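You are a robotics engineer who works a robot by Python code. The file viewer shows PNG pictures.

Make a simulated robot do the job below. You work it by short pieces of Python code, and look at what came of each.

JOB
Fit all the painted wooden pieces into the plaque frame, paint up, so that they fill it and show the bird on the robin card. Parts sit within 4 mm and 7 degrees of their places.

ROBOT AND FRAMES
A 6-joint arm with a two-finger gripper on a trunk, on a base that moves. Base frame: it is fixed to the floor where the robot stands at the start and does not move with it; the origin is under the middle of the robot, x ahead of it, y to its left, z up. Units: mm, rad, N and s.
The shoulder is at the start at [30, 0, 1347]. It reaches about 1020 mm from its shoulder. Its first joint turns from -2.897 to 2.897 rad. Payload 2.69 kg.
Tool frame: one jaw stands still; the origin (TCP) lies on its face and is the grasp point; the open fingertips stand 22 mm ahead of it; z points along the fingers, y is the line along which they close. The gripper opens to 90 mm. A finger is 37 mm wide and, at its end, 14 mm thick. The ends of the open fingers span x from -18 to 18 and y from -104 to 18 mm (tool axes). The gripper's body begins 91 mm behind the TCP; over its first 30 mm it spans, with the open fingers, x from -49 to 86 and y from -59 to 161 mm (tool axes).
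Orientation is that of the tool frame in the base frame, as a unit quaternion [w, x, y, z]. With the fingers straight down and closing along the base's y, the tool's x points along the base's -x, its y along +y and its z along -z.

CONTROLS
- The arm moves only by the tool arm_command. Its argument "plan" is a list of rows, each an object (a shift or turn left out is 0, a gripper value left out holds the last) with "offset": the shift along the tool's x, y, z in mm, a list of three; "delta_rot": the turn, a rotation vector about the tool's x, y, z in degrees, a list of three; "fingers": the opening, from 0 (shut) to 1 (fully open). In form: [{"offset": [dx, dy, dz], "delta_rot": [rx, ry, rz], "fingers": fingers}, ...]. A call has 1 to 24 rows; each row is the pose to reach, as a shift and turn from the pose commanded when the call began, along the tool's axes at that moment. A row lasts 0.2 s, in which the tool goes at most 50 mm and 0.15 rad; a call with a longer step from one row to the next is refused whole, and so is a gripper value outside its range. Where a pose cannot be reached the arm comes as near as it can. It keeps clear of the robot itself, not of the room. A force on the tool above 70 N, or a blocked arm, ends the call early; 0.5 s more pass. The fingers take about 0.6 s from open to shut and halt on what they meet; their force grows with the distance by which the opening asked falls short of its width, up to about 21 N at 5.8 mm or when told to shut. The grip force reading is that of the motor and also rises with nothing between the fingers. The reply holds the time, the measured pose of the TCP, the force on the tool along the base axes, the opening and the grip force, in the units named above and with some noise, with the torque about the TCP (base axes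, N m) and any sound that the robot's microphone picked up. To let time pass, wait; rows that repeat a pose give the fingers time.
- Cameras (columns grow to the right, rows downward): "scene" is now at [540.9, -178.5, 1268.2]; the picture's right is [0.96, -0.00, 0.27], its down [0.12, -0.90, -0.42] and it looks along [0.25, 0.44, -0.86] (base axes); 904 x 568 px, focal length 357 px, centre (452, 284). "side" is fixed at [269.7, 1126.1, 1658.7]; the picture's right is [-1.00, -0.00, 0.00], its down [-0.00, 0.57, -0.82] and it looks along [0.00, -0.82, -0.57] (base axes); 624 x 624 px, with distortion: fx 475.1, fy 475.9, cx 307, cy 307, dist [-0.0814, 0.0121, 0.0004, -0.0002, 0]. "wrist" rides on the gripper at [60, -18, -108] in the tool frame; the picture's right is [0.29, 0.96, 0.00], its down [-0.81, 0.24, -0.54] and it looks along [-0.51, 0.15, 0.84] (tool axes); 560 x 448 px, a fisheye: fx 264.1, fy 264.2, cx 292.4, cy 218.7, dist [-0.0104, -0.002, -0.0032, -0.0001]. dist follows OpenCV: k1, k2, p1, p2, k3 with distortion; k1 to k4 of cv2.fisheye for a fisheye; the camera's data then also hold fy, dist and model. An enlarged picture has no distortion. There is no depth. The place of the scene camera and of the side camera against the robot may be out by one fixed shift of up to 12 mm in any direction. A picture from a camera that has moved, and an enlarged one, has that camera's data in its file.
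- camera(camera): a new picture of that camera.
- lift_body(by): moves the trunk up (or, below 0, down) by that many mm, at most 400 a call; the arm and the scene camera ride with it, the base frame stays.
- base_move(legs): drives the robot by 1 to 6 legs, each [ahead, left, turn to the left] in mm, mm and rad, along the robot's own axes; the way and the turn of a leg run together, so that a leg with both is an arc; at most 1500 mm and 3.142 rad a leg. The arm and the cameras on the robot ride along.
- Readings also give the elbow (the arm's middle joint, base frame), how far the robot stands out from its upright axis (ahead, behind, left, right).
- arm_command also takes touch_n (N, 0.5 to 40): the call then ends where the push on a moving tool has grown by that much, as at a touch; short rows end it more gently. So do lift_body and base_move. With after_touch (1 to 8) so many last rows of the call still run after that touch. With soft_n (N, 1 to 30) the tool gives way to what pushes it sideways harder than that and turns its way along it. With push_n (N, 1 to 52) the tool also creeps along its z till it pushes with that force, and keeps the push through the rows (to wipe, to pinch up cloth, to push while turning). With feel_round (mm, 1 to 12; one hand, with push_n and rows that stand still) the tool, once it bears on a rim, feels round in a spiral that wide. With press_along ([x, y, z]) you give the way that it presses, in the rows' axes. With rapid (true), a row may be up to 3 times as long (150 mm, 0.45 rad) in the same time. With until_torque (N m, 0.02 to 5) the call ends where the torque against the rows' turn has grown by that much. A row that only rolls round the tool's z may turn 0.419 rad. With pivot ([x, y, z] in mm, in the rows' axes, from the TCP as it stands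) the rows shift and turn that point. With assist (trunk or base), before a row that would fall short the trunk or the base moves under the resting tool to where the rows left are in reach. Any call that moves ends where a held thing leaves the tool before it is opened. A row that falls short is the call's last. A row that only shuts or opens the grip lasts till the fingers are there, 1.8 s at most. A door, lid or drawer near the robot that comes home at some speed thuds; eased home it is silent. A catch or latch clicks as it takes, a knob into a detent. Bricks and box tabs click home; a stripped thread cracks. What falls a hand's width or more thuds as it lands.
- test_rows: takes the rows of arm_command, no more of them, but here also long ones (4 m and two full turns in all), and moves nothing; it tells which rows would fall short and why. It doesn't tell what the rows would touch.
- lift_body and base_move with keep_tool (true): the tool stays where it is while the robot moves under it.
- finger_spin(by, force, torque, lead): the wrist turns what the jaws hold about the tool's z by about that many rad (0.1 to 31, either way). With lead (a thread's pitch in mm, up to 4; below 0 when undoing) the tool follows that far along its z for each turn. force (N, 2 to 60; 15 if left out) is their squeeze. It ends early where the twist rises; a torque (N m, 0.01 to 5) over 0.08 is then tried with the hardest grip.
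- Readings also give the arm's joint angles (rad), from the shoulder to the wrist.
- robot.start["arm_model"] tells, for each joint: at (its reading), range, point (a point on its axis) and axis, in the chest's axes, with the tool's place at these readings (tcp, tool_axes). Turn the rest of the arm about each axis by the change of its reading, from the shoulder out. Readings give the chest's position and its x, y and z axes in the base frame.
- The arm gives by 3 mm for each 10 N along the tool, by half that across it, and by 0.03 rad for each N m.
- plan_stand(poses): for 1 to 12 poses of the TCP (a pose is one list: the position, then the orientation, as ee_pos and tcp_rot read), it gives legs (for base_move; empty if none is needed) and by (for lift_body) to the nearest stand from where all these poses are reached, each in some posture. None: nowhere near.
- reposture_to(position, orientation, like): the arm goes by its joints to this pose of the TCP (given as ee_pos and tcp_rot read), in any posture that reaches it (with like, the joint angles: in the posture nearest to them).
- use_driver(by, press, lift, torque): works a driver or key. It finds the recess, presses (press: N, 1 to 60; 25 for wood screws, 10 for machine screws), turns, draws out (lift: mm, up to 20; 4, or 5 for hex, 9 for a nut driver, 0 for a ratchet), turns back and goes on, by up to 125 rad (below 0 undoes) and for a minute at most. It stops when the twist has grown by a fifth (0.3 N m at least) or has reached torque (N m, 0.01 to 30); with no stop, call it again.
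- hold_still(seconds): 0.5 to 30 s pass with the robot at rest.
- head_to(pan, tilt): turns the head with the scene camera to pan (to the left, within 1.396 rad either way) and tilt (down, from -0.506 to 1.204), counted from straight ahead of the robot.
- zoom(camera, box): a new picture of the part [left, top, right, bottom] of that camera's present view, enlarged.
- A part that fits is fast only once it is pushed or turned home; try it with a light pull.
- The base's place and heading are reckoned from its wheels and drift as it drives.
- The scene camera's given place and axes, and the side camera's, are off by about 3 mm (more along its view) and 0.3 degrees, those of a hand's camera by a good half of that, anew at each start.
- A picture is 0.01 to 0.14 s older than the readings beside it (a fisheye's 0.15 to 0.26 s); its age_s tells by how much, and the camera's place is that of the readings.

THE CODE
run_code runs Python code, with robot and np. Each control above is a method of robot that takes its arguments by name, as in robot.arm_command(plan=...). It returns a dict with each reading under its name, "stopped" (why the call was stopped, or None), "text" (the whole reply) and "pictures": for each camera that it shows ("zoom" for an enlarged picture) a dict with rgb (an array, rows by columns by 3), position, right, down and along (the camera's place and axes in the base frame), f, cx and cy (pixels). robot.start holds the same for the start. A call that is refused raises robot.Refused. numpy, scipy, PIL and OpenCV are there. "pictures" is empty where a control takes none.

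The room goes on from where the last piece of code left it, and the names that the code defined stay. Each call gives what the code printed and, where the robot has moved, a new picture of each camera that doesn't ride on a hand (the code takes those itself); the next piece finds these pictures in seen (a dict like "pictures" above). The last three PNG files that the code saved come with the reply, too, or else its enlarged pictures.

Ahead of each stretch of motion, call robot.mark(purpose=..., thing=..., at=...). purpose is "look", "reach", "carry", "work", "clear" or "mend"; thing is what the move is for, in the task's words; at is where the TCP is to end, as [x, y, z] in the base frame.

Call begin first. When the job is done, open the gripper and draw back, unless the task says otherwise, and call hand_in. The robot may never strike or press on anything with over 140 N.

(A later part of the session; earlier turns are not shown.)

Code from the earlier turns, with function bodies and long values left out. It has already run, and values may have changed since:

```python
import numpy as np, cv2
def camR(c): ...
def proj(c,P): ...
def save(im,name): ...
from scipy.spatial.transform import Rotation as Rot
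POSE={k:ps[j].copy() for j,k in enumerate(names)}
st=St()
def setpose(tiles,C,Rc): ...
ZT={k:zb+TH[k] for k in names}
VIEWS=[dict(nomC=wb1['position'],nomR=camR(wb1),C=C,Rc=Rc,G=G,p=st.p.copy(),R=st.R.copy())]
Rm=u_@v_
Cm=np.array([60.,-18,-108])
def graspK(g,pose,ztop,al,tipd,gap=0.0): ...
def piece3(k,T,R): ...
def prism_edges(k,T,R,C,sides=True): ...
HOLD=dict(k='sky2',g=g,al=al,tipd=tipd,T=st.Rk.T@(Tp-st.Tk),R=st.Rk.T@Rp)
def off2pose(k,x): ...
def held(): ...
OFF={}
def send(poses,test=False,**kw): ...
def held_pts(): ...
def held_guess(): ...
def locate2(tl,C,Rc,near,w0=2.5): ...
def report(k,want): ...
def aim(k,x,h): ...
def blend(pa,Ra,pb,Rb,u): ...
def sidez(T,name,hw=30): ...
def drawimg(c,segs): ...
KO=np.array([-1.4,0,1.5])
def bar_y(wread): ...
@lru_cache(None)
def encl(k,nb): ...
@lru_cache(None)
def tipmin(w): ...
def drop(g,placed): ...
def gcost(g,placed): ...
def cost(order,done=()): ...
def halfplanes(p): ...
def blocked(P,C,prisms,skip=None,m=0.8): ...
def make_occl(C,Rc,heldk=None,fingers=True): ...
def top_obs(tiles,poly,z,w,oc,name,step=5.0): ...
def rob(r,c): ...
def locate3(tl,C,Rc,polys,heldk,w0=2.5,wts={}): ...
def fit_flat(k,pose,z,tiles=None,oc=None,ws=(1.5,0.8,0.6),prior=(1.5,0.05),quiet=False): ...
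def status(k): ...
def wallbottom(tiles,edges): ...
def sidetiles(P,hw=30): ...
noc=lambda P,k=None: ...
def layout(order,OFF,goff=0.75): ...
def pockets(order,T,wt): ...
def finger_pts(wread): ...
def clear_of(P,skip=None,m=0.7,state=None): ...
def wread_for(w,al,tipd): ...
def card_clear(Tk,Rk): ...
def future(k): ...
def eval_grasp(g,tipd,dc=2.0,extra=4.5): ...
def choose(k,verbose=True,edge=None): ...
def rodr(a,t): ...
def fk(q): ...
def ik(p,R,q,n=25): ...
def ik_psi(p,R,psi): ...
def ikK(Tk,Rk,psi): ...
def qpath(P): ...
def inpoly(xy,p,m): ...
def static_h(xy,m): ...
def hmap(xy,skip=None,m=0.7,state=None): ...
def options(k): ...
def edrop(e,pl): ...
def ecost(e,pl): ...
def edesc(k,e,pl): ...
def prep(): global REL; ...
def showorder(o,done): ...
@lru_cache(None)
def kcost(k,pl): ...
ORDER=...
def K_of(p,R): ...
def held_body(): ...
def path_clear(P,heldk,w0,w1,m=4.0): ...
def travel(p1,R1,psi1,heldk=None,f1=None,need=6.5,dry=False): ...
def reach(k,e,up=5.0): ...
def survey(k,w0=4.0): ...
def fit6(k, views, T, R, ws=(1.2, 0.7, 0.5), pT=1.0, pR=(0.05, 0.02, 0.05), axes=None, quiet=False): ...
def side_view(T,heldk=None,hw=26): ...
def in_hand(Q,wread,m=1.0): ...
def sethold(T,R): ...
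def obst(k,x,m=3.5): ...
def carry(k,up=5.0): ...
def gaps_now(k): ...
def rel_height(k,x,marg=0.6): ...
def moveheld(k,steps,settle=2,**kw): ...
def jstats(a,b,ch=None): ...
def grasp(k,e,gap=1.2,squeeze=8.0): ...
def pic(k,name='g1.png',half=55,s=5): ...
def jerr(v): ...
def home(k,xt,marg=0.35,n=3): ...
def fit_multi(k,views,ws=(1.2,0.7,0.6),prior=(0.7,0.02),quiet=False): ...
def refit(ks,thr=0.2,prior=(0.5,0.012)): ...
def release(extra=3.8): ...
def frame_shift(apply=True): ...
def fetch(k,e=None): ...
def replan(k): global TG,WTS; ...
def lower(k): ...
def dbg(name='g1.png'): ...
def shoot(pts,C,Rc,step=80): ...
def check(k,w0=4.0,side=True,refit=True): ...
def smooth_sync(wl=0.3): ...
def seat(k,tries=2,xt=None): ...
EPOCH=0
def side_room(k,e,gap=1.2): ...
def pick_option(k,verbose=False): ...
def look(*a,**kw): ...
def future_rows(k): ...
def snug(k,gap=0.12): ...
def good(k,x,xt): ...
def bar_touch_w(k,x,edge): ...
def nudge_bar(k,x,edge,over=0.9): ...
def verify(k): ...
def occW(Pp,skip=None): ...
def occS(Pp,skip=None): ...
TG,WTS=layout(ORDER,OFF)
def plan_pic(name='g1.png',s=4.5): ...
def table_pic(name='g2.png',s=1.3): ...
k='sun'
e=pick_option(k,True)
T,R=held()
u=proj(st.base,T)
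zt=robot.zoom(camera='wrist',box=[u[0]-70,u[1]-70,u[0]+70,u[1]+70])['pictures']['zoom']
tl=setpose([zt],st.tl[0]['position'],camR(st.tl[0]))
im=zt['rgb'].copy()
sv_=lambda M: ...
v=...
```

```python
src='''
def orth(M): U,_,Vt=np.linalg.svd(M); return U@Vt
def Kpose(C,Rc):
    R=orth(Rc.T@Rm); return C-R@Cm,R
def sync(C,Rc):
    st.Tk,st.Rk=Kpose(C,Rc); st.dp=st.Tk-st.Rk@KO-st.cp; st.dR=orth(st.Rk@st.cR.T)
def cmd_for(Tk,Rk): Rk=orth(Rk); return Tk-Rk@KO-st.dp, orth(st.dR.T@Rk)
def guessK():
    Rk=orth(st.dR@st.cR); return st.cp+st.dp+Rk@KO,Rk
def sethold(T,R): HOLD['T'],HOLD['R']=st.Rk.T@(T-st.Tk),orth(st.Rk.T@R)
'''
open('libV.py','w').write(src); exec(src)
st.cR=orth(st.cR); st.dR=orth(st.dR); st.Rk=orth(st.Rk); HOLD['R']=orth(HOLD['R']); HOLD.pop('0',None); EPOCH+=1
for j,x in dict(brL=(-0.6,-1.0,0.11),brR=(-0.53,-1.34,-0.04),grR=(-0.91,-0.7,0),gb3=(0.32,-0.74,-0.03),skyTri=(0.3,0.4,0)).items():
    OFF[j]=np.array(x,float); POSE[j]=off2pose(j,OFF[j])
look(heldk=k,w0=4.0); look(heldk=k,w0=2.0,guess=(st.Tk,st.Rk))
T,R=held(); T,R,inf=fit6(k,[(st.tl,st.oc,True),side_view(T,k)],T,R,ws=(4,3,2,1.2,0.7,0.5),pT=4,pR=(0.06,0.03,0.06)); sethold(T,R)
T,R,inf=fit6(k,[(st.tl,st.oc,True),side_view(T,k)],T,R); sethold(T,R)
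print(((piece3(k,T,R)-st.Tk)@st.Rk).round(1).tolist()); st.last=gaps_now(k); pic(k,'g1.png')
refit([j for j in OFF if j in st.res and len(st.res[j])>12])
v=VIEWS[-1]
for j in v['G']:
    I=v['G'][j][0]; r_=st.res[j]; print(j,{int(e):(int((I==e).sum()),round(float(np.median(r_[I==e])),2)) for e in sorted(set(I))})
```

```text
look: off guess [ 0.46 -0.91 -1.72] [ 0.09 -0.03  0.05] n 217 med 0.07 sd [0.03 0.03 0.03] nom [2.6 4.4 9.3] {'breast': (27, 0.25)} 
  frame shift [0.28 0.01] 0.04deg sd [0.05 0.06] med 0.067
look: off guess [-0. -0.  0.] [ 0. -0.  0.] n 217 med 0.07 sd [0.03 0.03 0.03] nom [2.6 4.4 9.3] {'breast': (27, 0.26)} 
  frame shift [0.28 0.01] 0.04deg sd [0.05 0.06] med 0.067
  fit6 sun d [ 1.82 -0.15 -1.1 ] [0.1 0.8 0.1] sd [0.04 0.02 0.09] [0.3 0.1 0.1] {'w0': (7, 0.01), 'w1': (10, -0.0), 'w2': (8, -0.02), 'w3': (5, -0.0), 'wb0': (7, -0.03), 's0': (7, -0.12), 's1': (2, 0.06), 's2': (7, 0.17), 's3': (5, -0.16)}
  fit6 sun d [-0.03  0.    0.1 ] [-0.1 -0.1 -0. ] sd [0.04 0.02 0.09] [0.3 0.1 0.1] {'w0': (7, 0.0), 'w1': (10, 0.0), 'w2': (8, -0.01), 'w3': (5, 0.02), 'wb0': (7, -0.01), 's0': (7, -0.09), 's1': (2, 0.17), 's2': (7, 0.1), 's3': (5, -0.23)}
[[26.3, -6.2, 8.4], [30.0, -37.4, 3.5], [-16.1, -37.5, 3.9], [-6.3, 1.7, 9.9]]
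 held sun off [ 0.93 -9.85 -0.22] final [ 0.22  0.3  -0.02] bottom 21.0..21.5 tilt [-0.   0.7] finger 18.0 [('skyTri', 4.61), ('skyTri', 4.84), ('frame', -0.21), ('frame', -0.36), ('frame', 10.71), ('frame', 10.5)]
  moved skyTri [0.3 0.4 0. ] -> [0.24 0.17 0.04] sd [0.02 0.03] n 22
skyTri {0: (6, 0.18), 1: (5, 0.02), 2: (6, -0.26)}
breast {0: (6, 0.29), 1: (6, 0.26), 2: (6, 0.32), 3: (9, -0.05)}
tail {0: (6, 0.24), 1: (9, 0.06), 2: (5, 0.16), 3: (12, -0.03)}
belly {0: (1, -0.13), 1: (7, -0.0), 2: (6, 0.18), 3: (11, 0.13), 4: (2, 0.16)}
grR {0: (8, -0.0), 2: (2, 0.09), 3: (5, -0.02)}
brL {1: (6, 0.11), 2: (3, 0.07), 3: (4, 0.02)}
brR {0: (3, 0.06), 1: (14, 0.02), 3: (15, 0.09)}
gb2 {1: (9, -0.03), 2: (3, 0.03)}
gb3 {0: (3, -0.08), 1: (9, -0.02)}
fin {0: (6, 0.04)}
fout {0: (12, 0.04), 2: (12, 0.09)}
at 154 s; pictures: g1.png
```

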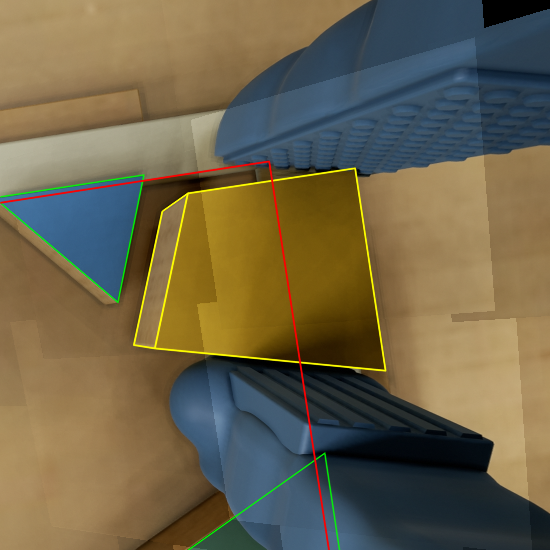

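```python
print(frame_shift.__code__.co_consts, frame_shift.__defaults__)
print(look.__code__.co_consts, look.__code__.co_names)
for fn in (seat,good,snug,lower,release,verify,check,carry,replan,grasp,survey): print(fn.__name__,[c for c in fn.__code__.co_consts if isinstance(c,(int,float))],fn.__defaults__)
print(HOLD['xi'], replan(k), TG[k], snug(k), [round(rel_height(k,x),2) for x in (HOLD['xi'],TG[k])])
```

```text
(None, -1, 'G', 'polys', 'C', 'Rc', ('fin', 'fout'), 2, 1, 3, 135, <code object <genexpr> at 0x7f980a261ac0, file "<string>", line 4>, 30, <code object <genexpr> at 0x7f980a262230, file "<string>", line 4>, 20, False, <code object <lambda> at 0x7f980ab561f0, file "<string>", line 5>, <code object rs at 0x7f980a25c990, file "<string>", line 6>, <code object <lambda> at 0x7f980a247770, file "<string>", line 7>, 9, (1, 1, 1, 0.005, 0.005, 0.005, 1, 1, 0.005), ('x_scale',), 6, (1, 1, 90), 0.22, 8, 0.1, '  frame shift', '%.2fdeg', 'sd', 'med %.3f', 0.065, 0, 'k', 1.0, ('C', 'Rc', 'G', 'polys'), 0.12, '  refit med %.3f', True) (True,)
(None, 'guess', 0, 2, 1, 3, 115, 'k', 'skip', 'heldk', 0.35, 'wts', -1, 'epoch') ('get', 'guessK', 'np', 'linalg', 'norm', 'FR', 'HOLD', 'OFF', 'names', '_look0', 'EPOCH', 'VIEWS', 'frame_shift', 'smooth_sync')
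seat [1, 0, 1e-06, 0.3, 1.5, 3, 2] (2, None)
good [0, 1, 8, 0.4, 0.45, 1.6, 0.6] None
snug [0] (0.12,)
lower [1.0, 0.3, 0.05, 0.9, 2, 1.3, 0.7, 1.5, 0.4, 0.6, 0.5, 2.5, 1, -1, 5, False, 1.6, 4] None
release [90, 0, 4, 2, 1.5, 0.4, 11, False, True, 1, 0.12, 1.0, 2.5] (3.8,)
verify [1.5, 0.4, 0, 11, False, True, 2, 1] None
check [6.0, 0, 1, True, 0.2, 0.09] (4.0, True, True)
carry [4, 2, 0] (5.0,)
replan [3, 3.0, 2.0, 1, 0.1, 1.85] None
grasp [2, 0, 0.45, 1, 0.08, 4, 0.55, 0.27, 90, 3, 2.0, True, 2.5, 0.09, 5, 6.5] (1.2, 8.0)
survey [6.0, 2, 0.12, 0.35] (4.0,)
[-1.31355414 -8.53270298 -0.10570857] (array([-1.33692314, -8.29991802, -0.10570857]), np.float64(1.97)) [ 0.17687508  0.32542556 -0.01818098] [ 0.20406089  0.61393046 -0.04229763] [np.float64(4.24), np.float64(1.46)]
at 154 s; pictures: none, as the robot has not moved
```

```python
lower(k); pic(k,'g2.png')
```

```text
lower via [-1.3 -8.5 -0.1] to [-0.3 -2.6 -0.1] h 5.2 4.6 obstacle 0
t 156.4 p [632.8, 46.4, 907.8] psi -4.98 tilt [ 8.91 -1.61] w 39.0 ff 16.7 F [0.0, 1.2, -0.5] stop None
look: off guess [ 0.26 -0.81  0.78] [-0.13 -0.14  0.2 ] n 156 med 0.06 sd [0.03 0.04 0.04] nom [1.9 3.7 8.7] {'breast': (18, 0.45), 'tail': (8, 0.62), 'belly': (11, 0.63)} 
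  frame shift [ 0.4 -0.7] -0.01deg sd [0.07 0.09] med 0.055
  refit med 0.070
 held sun off [ 0.73 -2.4   0.03] final [ 0.18  0.33 -0.02] bottom 5.2..5.3 tilt [-0.1  0.2] finger 1.9 [('skyTri', 1.95), ('skyTri', 1.95), ('frame', -0.22), ('frame', -0.03), ('frame', 3.1), ('frame', 3.17)]
at 156 s; pictures: scene, side, g2.png
```

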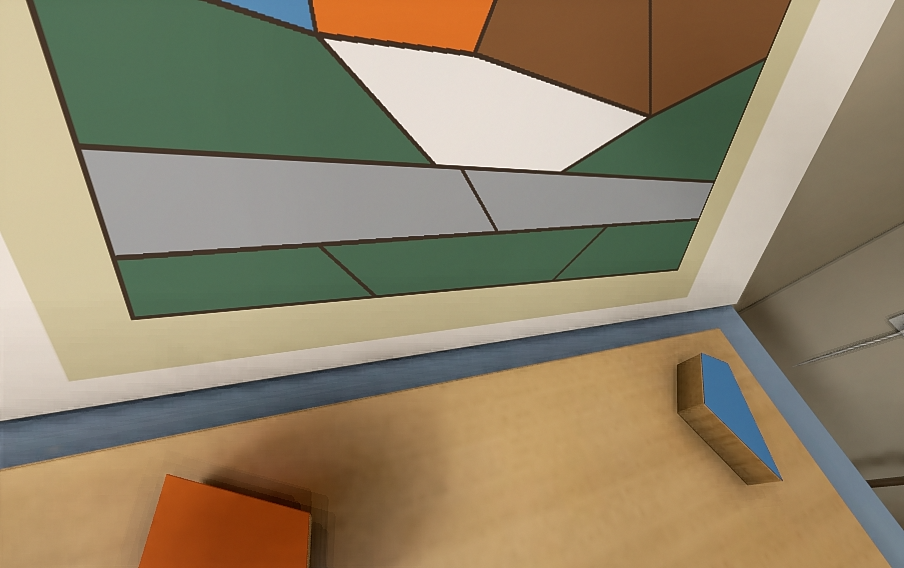

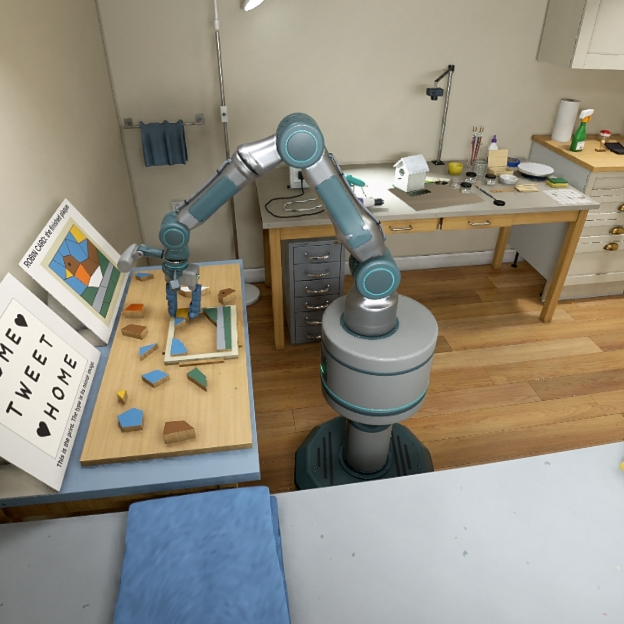

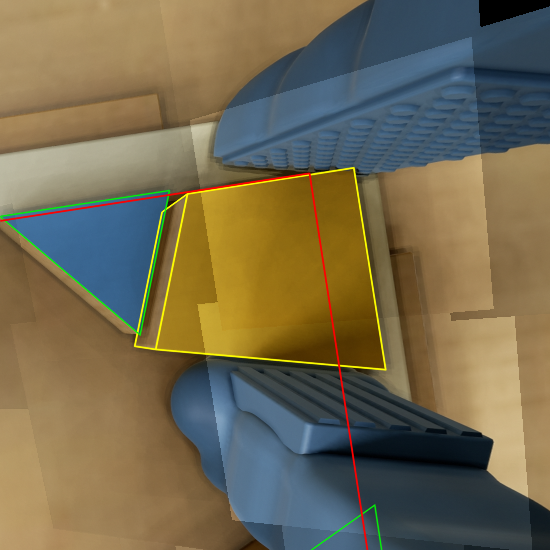

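```python
seat(k,xt=np.array([0.3,0.55,-0.02]))
```

```text
takes 2.55 from the pieces to come 
t 157.5 p [635.4, 46.9, 904.5] psi -5.06 tilt [ 8.82 -1.53] w 39.0 ff 16.8 F [-0.6, 2.8, 1.0] stop None
look: off guess [-0.64 -0.5   0.37] [-0.1  -0.04  0.01] n 203 med 0.09 sd [0.02 0.03 0.03] nom [2.2 2.3 9.2] {'tail': (32, 0.2), 'belly': (31, 0.22)} 
  frame shift [ 0.38 -0.25] -0.02deg sd [0.05 0.06] med 0.055
  refit med 0.055
 held sun off [0.68 0.2  0.  ] final [ 0.18  0.33 -0.02] bottom 1.4..1.5 tilt [0.  0.1] finger 0.6 [('skyTri', 0.99), ('skyTri', 1.02), ('frame', -0.16), ('frame', -0.02), ('frame', 0.52), ('frame', 0.56)]
  takes 0.02 from the pieces to come 
t 158.5 p [636.0, 45.3, 904.1] psi -5.06 tilt [ 8.82 -1.53] w 42.9 ff 0.0 F [1.2, -0.7, -0.7] stop None
look: off guess [-0.13 -1.4  -0.16] [-0.04  0.03  0.01] n 203 med 0.05 sd [0.03 0.03 0.03] nom [2.9 1.7 7.8]  
  fit sun d [-0.37  0.2 ] -0.81deg sd [0.02 0.02] 0.08 {'w0': (7, 0.01), 'w1': (10, 0.04), 'w2': (9, 0.03), 'w3': (6, 0.05)}
  placed sun off [ 0.43 -0.14 -0.42] target [ 0.18  0.33 -0.02] gaps [('skyTri', 0.6), ('skyTri', 1.08), ('frame', 0.41), ('frame', -0.02), ('frame', 1.13), ('frame', 0.69)]
  lie: dz -0.02 tilt [-0.5  0.2] med 0.02 n 55
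at 159 s; pictures: scene, side, g3.png
```

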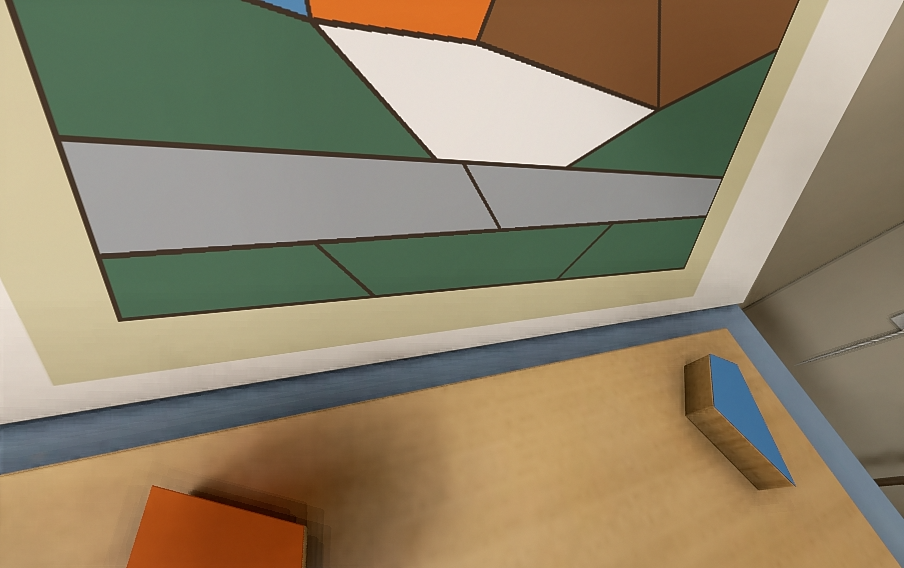

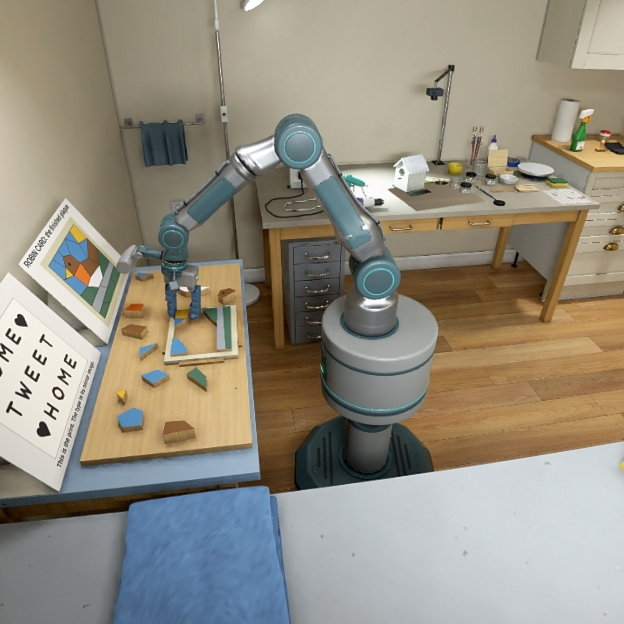

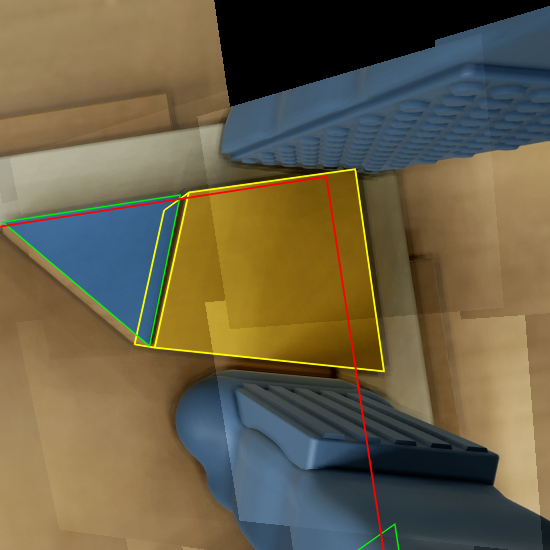

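```python
prev=None
for i,v in enumerate(VIEWS):
    if i<3: continue
    Tk,Rk=Kpose(v['C'],orth(v['Rc'])); dp=Tk-Rk@KO-v['cp']; dr=np.degrees(Rot.from_matrix(Rk@orth(v['cR']).T).as_rotvec())
    if prev is not None:
        print(i,'move',(v['cp']-prev['cp']).round(1),'dp',dp.round(2),'dr',dr.round(2),'q',np.round(v['q'],4).tolist())
    prev=v
print(st.r['text'])
```

```text
0.0, 1.957, -0.016, 1.148, -1.607]
15 move [0. 0. 0.] dp [ 4.47  4.64 10.23] dr [ 0.11 -0.26  0.15] q [-0.119, 0.384, 0.0, 1.957, -0.016, 1.148, -1.606]
16 move [206.3 278.3  19.7] dp [ 3.56  3.78 11.57] dr [-0.14 -0.14  0.41] q [-0.431, 0.866, 0.0, 1.0, 0.168, 1.356, -0.476]
17 move [  0.6   1.1 -25.6] dp [ 4.46  2.25 10.57] dr [-0.21 -0.08  0.17] q [-0.429, 0.885, 0.0, 1.033, 0.173, 1.3, -0.48]
18 move [-94.7 -99.4  27. ] dp [ 2.56  2.86 10.77] dr [0.08 0.05 0.55] q [-0.394, 0.405, 0.0, 1.819, 0.052, 0.737, 1.408]
19 move [  2.4  -0.4 -19.1] dp [ 3.15  2.26 10.1 ] dr [0.12 0.16 0.28] q [-0.396, 0.435, 0.0, 1.829, 0.037, 0.696, 1.426]
20 move [ 2.4  1.6 -0.6] dp [ 2.12  2.2  10.07] dr [0.14 0.27 0.01] q [-0.398, 0.44, 0.0, 1.822, 0.035, 0.698, 1.428]
21 move [1.3 0.2 0.8] dp [ 2.02  2.48 10.3 ] dr [ 0.16  0.38 -0.04] q [-0.398, 0.442, 0.0, 1.817, 0.035, 0.703, 1.429]
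22 move [0. 0. 0.] dp [ 2.33  3.29 10.82] dr [0.07 0.42 0.44] q [-0.398, 0.442, 0.0, 1.813, 0.037, 0.707, 1.419]
23 move [115.4  28.    8.5] dp [2.71 3.94 9.95] dr [0.2  0.16 0.05] q [-0.461, 0.909, 0.0, 0.96, -0.243, 1.422, -2.512]
24 move [ -0.4  -1.  -19.2] dp [2.43 3.57 9.45] dr [ 0.11 -0.06  0.18] q [-0.461, 0.922, 0.0, 0.988, -0.244, 1.386, -2.512]
25 move [-250.8  -78.5   19.1] dp [ 4.8   3.08 10.92] dr [-0.11 -0.06  0.11] q [-0.389, 0.379, 0.0, 1.916, 0.063, 1.154, -1.384]
26 move [0. 0. 0.] dp [ 5.15  2.87 11.05] dr [-0.1   0.03  0.21] q [-0.389, 0.379, 0.0, 1.916, 0.063, 1.154, -1.384]
27 move [0. 0. 0.] dp [ 5.1   2.99 10.97] dr [-0.11  0.01  0.22] q [-0.389, 0.379, 0.0, 1.916, 0.063, 1.154, -1.384]
28 move [-3.1  0.3 -9.8] dp [4.26 2.65 9.5 ] dr [ 0.   -0.35  0.04] q [-0.384, 0.382, 0.0, 1.946, 0.08, 1.11, -1.395]
29 move [-0.5  1.3  0.5] dp [5.06 2.17 9.6 ] dr [ 0.04 -0.17  0.32] q [-0.386, 0.387, 0.0, 1.937, 0.08, 1.124, -1.4]
30 move [-0.7  0.2 -0.1] dp [4.58 3.23 9.82] dr [ 0.08 -0.4   0.13] q [-0.391, 0.382, 0.0, 1.944, 0.08, 1.115, -1.388]
31 move [0. 0. 0.] dp [4.48 4.17 9.55] dr [-0.   -0.34  0.14] q [-0.393, 0.384, 0.0, 1.943, 0.08, 1.115, -1.386]
32 move [ 175.1 -206.6   10.6] dp [ 2.73  5.02 10.26] dr [0.28 0.25 0.13] q [-0.051, 0.504, 0.0, 1.691, -0.297, 0.991, -2.883]
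33 move [  1.7  -1.3 -20.5] dp [2.63 5.61 9.4 ] dr [0.41 0.08 0.17] q [-0.049, 0.532, 0.0, 1.71, -0.311, 0.941, -2.862]
34 move [-157.6  166.2   26.6] dp [3.76 2.21 9.69] dr [-0.02 -0.04  0.79] q [-0.347, 0.098, 0.0, 2.295, -0.101, 0.501, 1.827]
35 move [ -1.3   3.1 -12.7] dp [2.73 2.85 9.65] dr [0.11 0.09 0.33] q [-0.354, 0.124, 0.0, 2.304, -0.093, 0.473, 1.84]
36 move [-0.3 -0.3 -1.7] dp [3.08 3.99 9.64] dr [0.2  0.21 0.13] q [-0.356, 0.124, 0.0, 2.309, -0.094, 0.466, 1.838]
37 move [0. 0. 0.] dp [2.57 3.98 9.28] dr [0.14 0.17 0.31] q [-0.356, 0.126, 0.0, 2.307, -0.094, 0.468, 1.84]
38 move [-13.  276.9  14.1] dp [2.07 2.02 8.56] dr [-0.3  -0.02  0.18] q [-0.866, 0.361, 0.0, 1.936, -0.211, 0.525, 2.035]
39 move [  1.2   1.5 -19.3] dp [2.92 2.47 8.4 ] dr [-0.29 -0.39  0.43] q [-0.859, 0.393, 0.0, 1.944, -0.201, 0.482, 2.018]
40 move [  20.  -248.6   28.1] dp [4.71 3.6  9.32] dr [ 0.12 -0.01 -0.1 ] q [-0.347, 0.45, 0.0, 1.782, 0.08, 1.316, -1.431]
41 move [ -2.8  -1.1 -16.9] dp [4.79 4.22 9.21] dr [-0.25 -0.15  0.24] q [-0.354, 0.466, 0.0, 1.808, 0.068, 1.272, -1.429]
42 move [-1.7  0.3 -0.9] dp [4.92 3.11 9.12] dr [-0.06 -0.16  0.51] q [-0.349, 0.463, 0.0, 1.815, 0.075, 1.267, -1.438]
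43 move [0.3 0.8 0.1] dp [4.78 3.12 8.8 ] dr [-0.1  -0.04  0.21] q [-0.353, 0.463, 0.0, 1.813, 0.079, 1.269, -1.429]
44 move [0. 0. 0.] dp [4.49 3.45 9.17] dr [-0.11 -0.1   0.19] q [-0.351, 0.464, 0.0, 1.813, 0.077, 1.271, -1.429]
45 move [  58.4 -361.     7.5] dp [2.24 3.47 9.66] dr [-0.09  0.11  0.22] q [0.51, 0.271, 0.0, 2.08, 0.438, 0.592, 0.442]
46 move [  2.8   0.2 -20.8] dp [2.76 4.23 9.35] dr [ 0.13 -0.13  0.21] q [0.511, 0.307, 0.0, 2.094, 0.489, 0.543, 0.384]
47 move [-39.6 268.   28.5] dp [4.72 4.83 9.19] dr [-0.15 -0.1   0.04] q [-0.173, 0.443, 0.0, 1.805, -0.003, 1.316, -1.569]
48 move [ -3.1  -1.5 -14.2] dp [4.92 4.18 9.29] dr [-0.12 -0.03  0.16] q [-0.176, 0.457, 0.0, 1.824, -0.01, 1.281, -1.58]
49 move [-2.6  0.1 -1.1] dp [4.96 3.64 9.96] dr [-0.1  -0.4   0.18] q [-0.175, 0.449, 0.0, 1.84, -0.009, 1.269, -1.573]
50 move [ 0.   0.3 -0.7] dp [4.94 3.64 9.71] dr [-0.13 -0.22  0.15] q [-0.175, 0.454, 0.0, 1.836, -0.007, 1.274, -1.571]
51 move [0. 0. 0.] dp [4.28 3.28 9.49] dr [-0.17 -0.14  0.13] q [-0.175, 0.454, 0.0, 1.836, -0.007, 1.274, -1.573]
52 move [  84.9 -278.7   10.8] dp [3.67 3.31 9.41] dr [ 0.44 -0.54  0.18] q [0.302, 0.522, 0.0, 1.639, -0.225, 1.115, -2.487]
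53 move [  0.6   0.2 -20.7] dp [ 3.95  4.37 10.01] dr [ 0.03 -0.29  0.03] q [0.297, 0.553, 0.0, 1.653, -0.239, 1.08, -2.464]
54 move [-60.1 235.3  28.4] dp [3.34 5.94 9.05] dr [ 0.1  -0.16  0.2 ] q [-0.131, 0.367, 0.0, 1.883, -0.131, 1.14, -1.993]
55 move [ -0.3  -2.7 -13.5] dp [4.26 4.82 9.95] dr [ 0.22 -0.11  0.51] q [-0.124, 0.382, 0.0, 1.897, -0.131, 1.103, -1.997]
56 move [-3.2  0.1 -1.7] dp [4.2  4.16 9.47] dr [ 0.3  -0.08  0.37] q [-0.124, 0.379, 0.0, 1.909, -0.131, 1.094, -1.986]
57 move [0. 0. 0.] dp [4.05 4.32 9.3 ] dr [ 0.19 -0.06  0.36] q [-0.124, 0.379, 0.0, 1.909, -0.131, 1.096, -1.986]
58 move [0. 0. 0.] dp [ 4.37  4.86 10.24] dr [ 0.31 -0.5   0.37] q [-0.124, 0.375, 0.0, 1.913, -0.129, 1.089, -1.986]
59 move [0. 0. 0.] dp [ 4.25  4.85 10.25] dr [ 0.3  -0.57  0.35] q [-0.124, 0.375, 0.0, 1.913, -0.129, 1.089, -1.986]
60 move [ 0.  0. 14.] dp [4.07 4.38 9.73] dr [ 0.13 -0.37  0.31] q [-0.124, 0.358, 0.0, 1.899, -0.131, 1.126, -1.988]
61 move [0. 0. 0.] dp [4.21 4.38 9.7 ] dr [ 0.13 -0.3   0.34] q [-0.124, 0.358, 0.0, 1.899, -0.131, 1.126, -1.988]
62 move [-92.2 236.6 -10.3] dp [3.77 4.69 8.2 ] dr [-0.13 -0.41  0.11] q [-0.703, 0.356, 0.0, 1.934, -0.115, 1.075, -1.932]
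63 move [  0.1  -0.3 -17.6] dp [3.67 4.46 8.88] dr [ 0.09 -0.23  0.3 ] q [-0.698, 0.38, 0.0, 1.95, -0.108, 1.031, -1.946]
64 move [ 188.5 -179.5   18.7] dp [1.08 2.58 9.03] dr [ 0.11 -0.18  0.59] q [-0.145, 0.346, 0.0, 1.941, 0.037, 0.607, 1.532]
65 move [  3.6   1.8 -12.6] dp [ 0.97  3.74 10.26] dr [-0.09 -0.09  0.32] q [-0.15, 0.374, 0.0, 1.937, 0.031, 0.59, 1.55]
66 move [ 2.  -1.  -1.9] dp [ 0.26  3.72 10.78] dr [-0.08  0.11  0.16] q [-0.147, 0.38, 0.0, 1.93, 0.033, 0.593, 1.545]
67 move [0. 0. 0.] dp [ 1.11  3.57 10.4 ] dr [-0.03 -0.21  0.1 ] q [-0.148, 0.379, 0.0, 1.936, 0.033, 0.583, 1.546]
68 move [  70.3 -279.3   12.1] dp [ 0.91  6.15 10.41] dr [0.6  0.25 0.22] q [0.321, 0.604, 0.0, 1.499, 0.061, 0.902, 1.225]
69 move [  0.5  -2.8 -18.5] dp [1.54 7.48 9.29] dr [ 1.34 -0.2   0.31] q [0.319, 0.625, 0.0, 1.518, 0.045, 0.85, 1.234]
70 move [-72.7 243.   27.1] dp [ 1.32  4.22 10.81] dr [0.08 0.02 0.01] q [-0.105, 0.375, 0.0, 1.864, -0.077, 0.75, 1.824]
71 move [0. 0. 0.] dp [1.34 3.97 9.75] dr [ 0.16 -0.02  0.06] q [-0.105, 0.375, 0.0, 1.864, -0.077, 0.75, 1.824]
72 move [0. 0. 0.] dp [1.33 3.97 9.75] dr [ 0.16 -0.02  0.06] q [-0.105, 0.375, 0.0, 1.864, -0.077, 0.75, 1.824]
73 move [  7.1   2.1 -16.8] dp [ 2.06  2.39 10.41] dr [-0.01 -0.07  0.23] q [-0.103, 0.412, 0.0, 1.855, -0.065, 0.721, 1.806]
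74 move [ 3.4  0.3 -3.9] dp [ 1.6   2.2  10.45] dr [-0.06 -0.02  0.19] q [-0.101, 0.424, 0.0, 1.847, -0.063, 0.719, 1.806]
75 move [0. 0. 0.] dp [ 1.52  1.26 10.12] dr [-0.04  0.    0.18] q [-0.101, 0.424, 0.0, 1.847, -0.063, 0.719, 1.806]
t: 158.5
ee_pos: [636.0, 45.3, 904.1]
tcp_rot: [0.062, 0.736, 0.673, 0.048]
contact_force: [1.2, -0.7, -0.7]
mean force: [-0.28, 0.69, 0.26]
ft_torque: [0.0, -0.04, 0.01]
width: 42.9
finger_force: 0.0
joint angles: [-0.101, 0.424, 0.0, 1.847, -0.063, 0.719, 1.806]
elbow: [283.7, 22.7, 1354.2]
joints allow a turn about the tool's z of: [1.222, -4.712]
trunk travel left (down, up): [-68.0, 472.0]
robot x, y, heading: [50.9, -0.6, -0.001]
stands out: [740.0, 270.0, 270.0, 270.0]
chest position: [57.6, 0.6, 997.9]
chest axes: [[1.0, -0.0003, -0.0029], [0.0003, 1.0, -0.0002], [0.0029, 0.0002, 1.0]]
head pan, tilt: [-0.278, -0.454]
at 159 s; pictures: none, as the robot has not moved
```

```python
k='sky3'; e=pick_option(k,True); xi,c=replan(k); print(xi,c,TG[k],snug(k),pockets(ORDER,TG,WTS)); print(e['dr'])
Tk,Rk=graspK(e['g'],POSE[k],ZT[k],e['al'],e['tipd'],0.8); print(Tk, card_clear(Tk,Rk), np.degrees(Rk[:2,2]))
```

```text
sky3: e3F vert0 s30 w25.8 xc0 com-2 marg14 tip13.5 lean6 pick2.4 card39 drop6.0 psi 82>189  room 5 cost 6.7
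sky3: e3F vert0 s32 w25.8 xc2 com0 marg12 tip13.5 lean6 pick2.4 card38 drop6.0 psi 82>189  room 5 cost 6.8
sky3: e3F vert0 s28 w25.8 xc-2 com-4 marg12 tip13.5 lean6 pick2.4 card41 drop6.0 psi 82>189  room 5 cost 6.9
sky3: e3F vert0 s30 w25.8 xc0 com-2 marg14 tip11.5 lean9 pick2.1 card46 drop6.2 psi 82>189  room 5 cost 7.0
sky3: e3F vert0 s34 w25.8 xc4 com2 marg10 tip13.5 lean6 pick2.4 card36 drop6.0 psi 82>189  room 5 cost 7.1
sky3: e3F vert0 s32 w25.8 xc2 com0 marg12 tip11.5 lean9 pick2.1 card44 drop6.2 psi 82>189  room 5 cost 7.1
[ 0.26753818 -1.24090871 -0.02790546] 1.97 [-0.70026756  0.28352606 -0.04016019] [-1.10738195  0.56318434 -0.02704682] {'tail': np.float64(1.21), 'skyL': np.float64(1.21), 'wing': np.float64(1.8), 'head': np.float64(1.04)}
{'': np.float64(5.967576470909421), 'skyBig': np.float64(14.000025877368444), 'head': np.float64(22.000025877368444)}
[ 799.43948921 -149.8038293   901.26000623] 39.44270249085615 [0.84654722 5.86294374]
at 159 s; pictures: none, as the robot has not moved
```

```python
fetch(k,e); refit([j for j in OFF if j in st.res and len(st.res[j])>12])
```

```text
travel rows 14 rapid False dpsi 87 zc+35 clear 7.7 card 49 q6min 0.72 lim 0.63
t 162.6 p [795.3, -152.4, 910.8] psi 81.49 tilt [0.68 6.03] w 30.1 ff 0.2 F [-0.3, 0.3, 0.0] stop None
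look: off guess [-0.04 -0.57  0.72] [ 0.14  0.29 -0.13] n 68 med 0.03 sd [0.05 0.02 0.06] nom [5.5 1.5 8.7]  
  flat sky3 d [ 0.01 -0.01] -0.05deg sd [0.03 0.02] 0.07 {0: (3, 0.02), 1: (6, -0.02), 2: (8, 0.01), 3: (11, -0.01)}
t 165.2 p [796.1, -153.4, 891.8] psi 81.62 tilt [0.99 5.67] w 24.6 ff 20.7 F [-0.2, -0.4, 0.3] stop None
  expected w 25.7
look: off guess [ 0.45  0.94 -0.48] [-0.28 -0.11 -0.14] n 31 med 0.03 sd [0.29 0.23 0.27] nom [3.8 4.7 7.7]  
  K err [-0.31  0.94  0.58] dz -0.48
  flat sky3 d [0.21 0.33] -0.61deg sd [0.04 0.02] 0.08 {0: (3, 0.14), 1: (5, 0.04), 2: (7, 0.08), 3: (11, 0.05)}
  fit6 sky3 d [ 0.33 -0.07 -0.61] [ 0.7  0.1 -0.1] sd [0.07 0.02 0.13] [0.4 0.2 0.1] {'w0': (3, 0.0), 'w1': (5, 0.01), 'w2': (7, 0.01), 'w3': (12, 0.01), 's2': (4, 0.13), 's3': (2, 0.11)}
  in K [[-20.0, -24.1, 3.3], [-23.8, -9.5, 5.0], [2.1, 1.7, 6.1], [31.9, -23.7, 3.2]]
 insert at [ 0.27 -1.24 -0.03] clear 1.97 final [-0.7   0.28 -0.04] hover 21.0
travel rows 16 rapid False dpsi 107 zc+30 clear 8.6 card 41 q6min 1.07 lim 0.66
t 169.7 p [599.0, 137.0, 917.7] psi 188.94 tilt [-6.1 -0.8] w 24.6 ff 20.9 F [-1.0, 0.4, 0.5] stop None
look: off guess [1.59 0.33 0.13] [-0.17 -0.5   0.14] n 349 med 0.08 sd [0.02 0.02 0.02] nom [6.2 4.6 7.9] {'head': (17, 0.54)} 
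  frame shift [-0.2   0.29] -0.08deg sd [0.02 0.02] med 0.070
  fit6 sky3 d [-0.05  0.19  0.22] [-0.1  0.4 -0.2] sd [0.05 0.02 0.08] [0.4 0.2 0.1] {'w0': (3, -0.02), 'w1': (5, -0.01), 'w2': (7, -0.02), 'w3': (12, -0.03), 's0': (3, 0.09), 's1': (3, -0.07), 's2': (5, 0.05), 's3': (2, -0.14)}
 held sky3 off [0.31 0.33 0.15] final [-0.7   0.28 -0.04] bottom 20.7..21.4 tilt [-0.4  0.6] finger 14.9 [('sky2', 1.69), ('sky2', 1.65), ('frame', 0.21), ('frame', 0.52)]
at 170 s; pictures: scene, side, g1.png, g2.png
```

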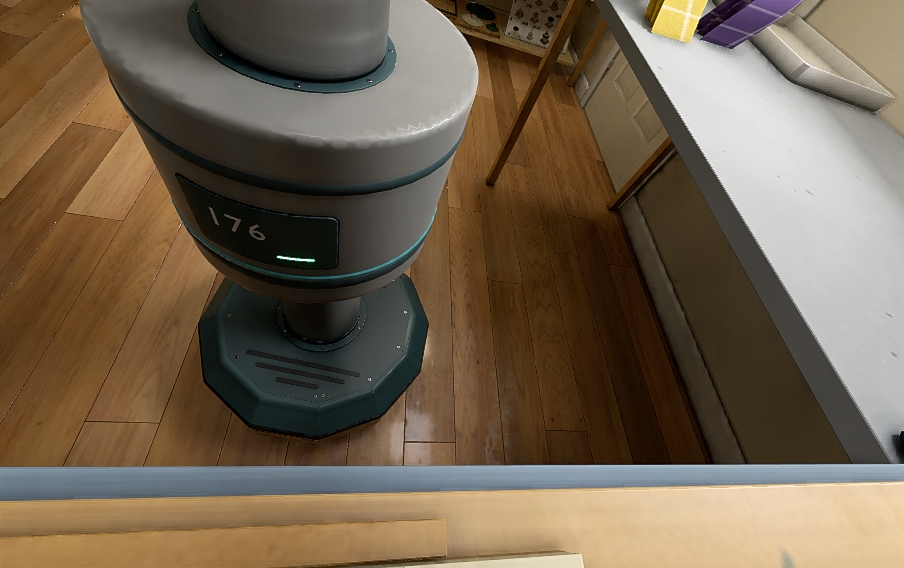

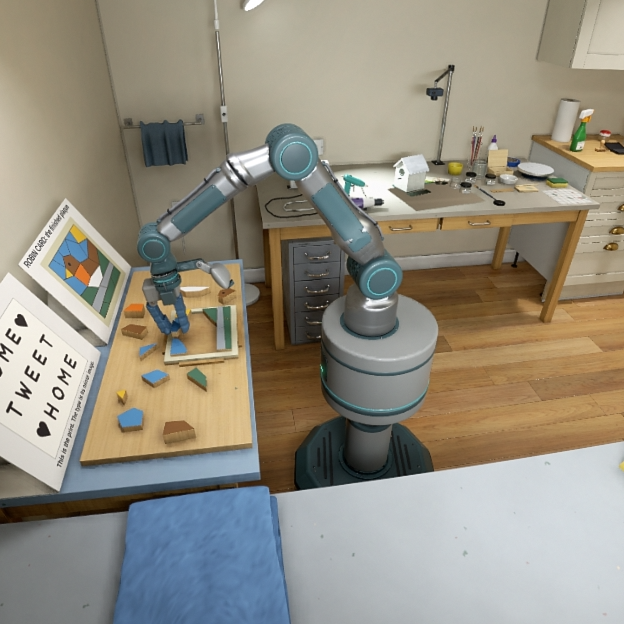

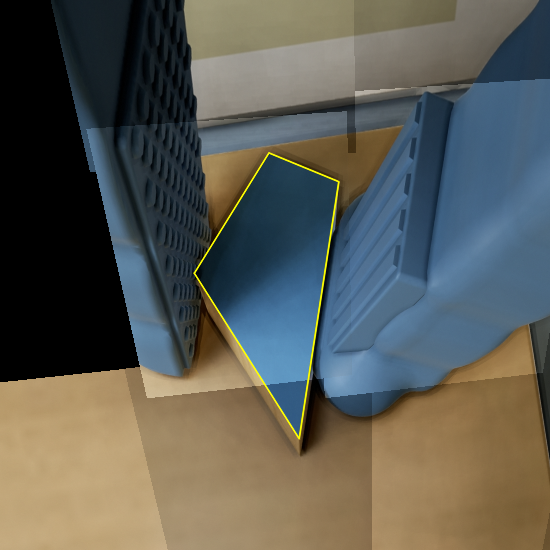

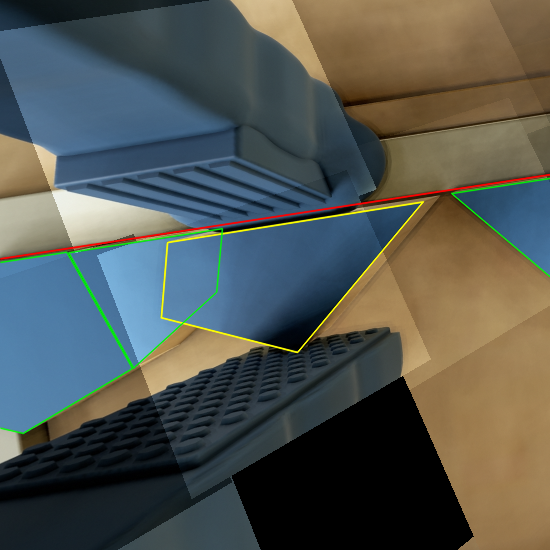

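```python
lower(k); pic(k,'g2.png'); print(rel_height(k,snug(k)))
```

```text
lower via [ 0.3 -1.2 -0. ] to [-0.3 -0.5 -0. ] h 7.9 7.6 obstacle 0
t 171.2 p [598.1, 137.1, 906.1] psi 189.07 tilt [-6.8  -0.21] w 24.6 ff 21.2 F [0.3, -0.8, 1.2] stop None
look: off guess [ 1.06 -0.18 -0.02] [0.   0.27 0.36] n 343 med 0.08 sd [0.02 0.02 0.02] nom [4.3 5.1 8. ] {'head': (10, 0.49), 'grL': (9, 0.21)} 
  frame shift [-0.22  0.3 ] -0.09deg sd [0.02 0.02] med 0.060
  refit med 0.059
 held sky3 off [-0.07  0.39  0.17] final [-0.7   0.28 -0.04] bottom 7.4..7.6 tilt [0.3 0. ] finger 1.0 [('sky2', 1.32), ('sky2', 1.27), ('frame', 0.14), ('frame', 0.47)]
6.931989703934368
at 171 s; pictures: scene, side, g2.png
```

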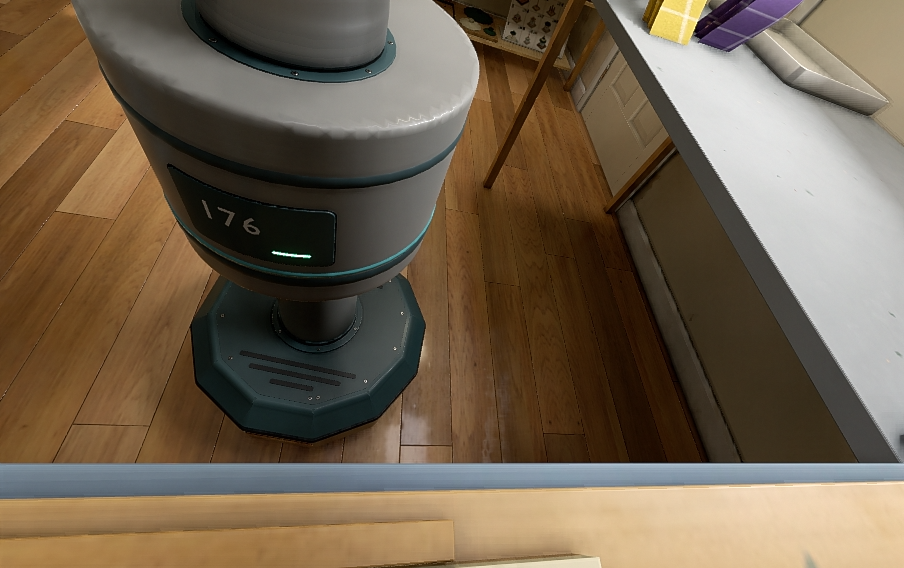

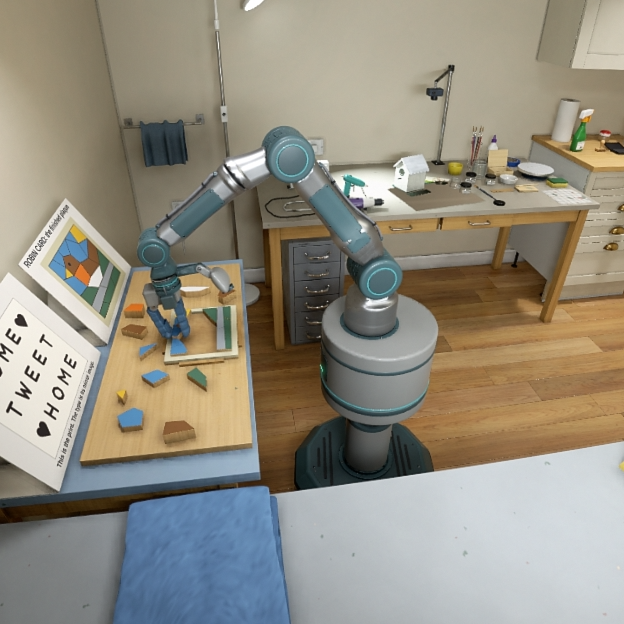

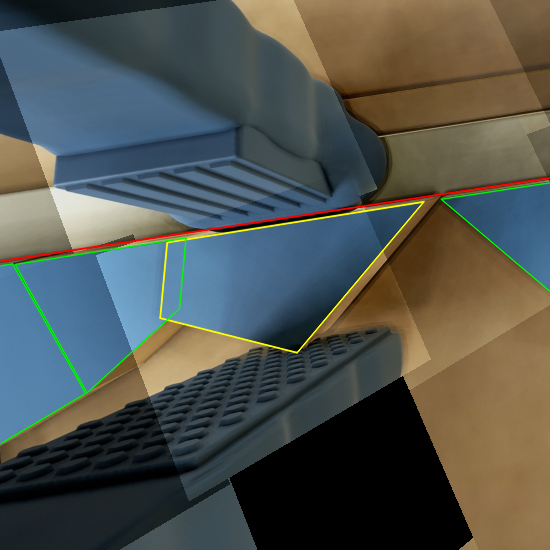

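```python
xt=np.array([-1.1,0.3,-0.03]); x0,b,_=st.last
moveheld(k,[(x0*.4+xt*.6,7.0),(xt,6.6)]); st.last=check(k,w0=1.5,refit=False)
if good(k,st.last[0],xt): print(release()); pic(k,'g3.png')
```

```text
t 172.1 p [597.4, 138.2, 903.3] psi 188.65 tilt [-6.23 -0.23] w 24.6 ff 20.8 F [0.0, -0.5, -0.2] stop None
look: off guess [ 0.12 -0.67 -0.26] [ 0.05 -0.23 -0.13] n 340 med 0.07 sd [0.02 0.02 0.02] nom [4.7 4.6 7.1]  
 held sky3 off [-0.4   0.41 -0.1 ] final [-0.7   0.28 -0.04] bottom 6.3..6.4 tilt [-0.2 -0.1] finger 0.2 [('sky2', 0.9), ('sky2', 0.98), ('frame', 0.39), ('frame', 0.27)]
  takes 0.16 from the pieces to come 
t 173.1 p [597.4, 138.7, 903.0] psi 188.65 tilt [-6.39 -0.24] w 28.7 ff 0.1 F [-0.1, -0.5, -0.5] stop None
look: off guess [ 0.24  0.1  -0.36] [-0.05 -0.04 -0.03] n 343 med 0.10 sd [0.02 0.02 0.02] nom [4.3 6.8 7.2]  
  fit sky3 d [0.26 0.59] 0.16deg sd [0.02 0.04] 0.08 {'w0': (3, 0.08), 'w1': (5, 0.04), 'w2': (7, 0.06), 'w3': (11, 0.04)}
  moved sky2 [-0.81  0.14  0.07] -> [-0.82 -0.16  0.27] sd [0.03 0.03] n 23
  moved gb3 [ 0.32 -0.74 -0.03] -> [ 0.61 -0.77 -0.02] sd [0.03 0.04] n 22
  moved sun [ 0.43 -0.14 -0.42] -> [ 0.44 -0.37 -0.43] sd [0.02 0.03] n 25
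  placed sky3 off [-0.95  0.76 -0.01] target [-0.7   0.28 -0.04] gaps [('sky2', 0.25), ('sky2', 0.4), ('frame', -0.05), ('frame', -0.02)]
  lie: dz 0.10 tilt [-0.3 -0.4] med 0.02 n 50
True
at 173 s; pictures: scene, side, g3.png
```

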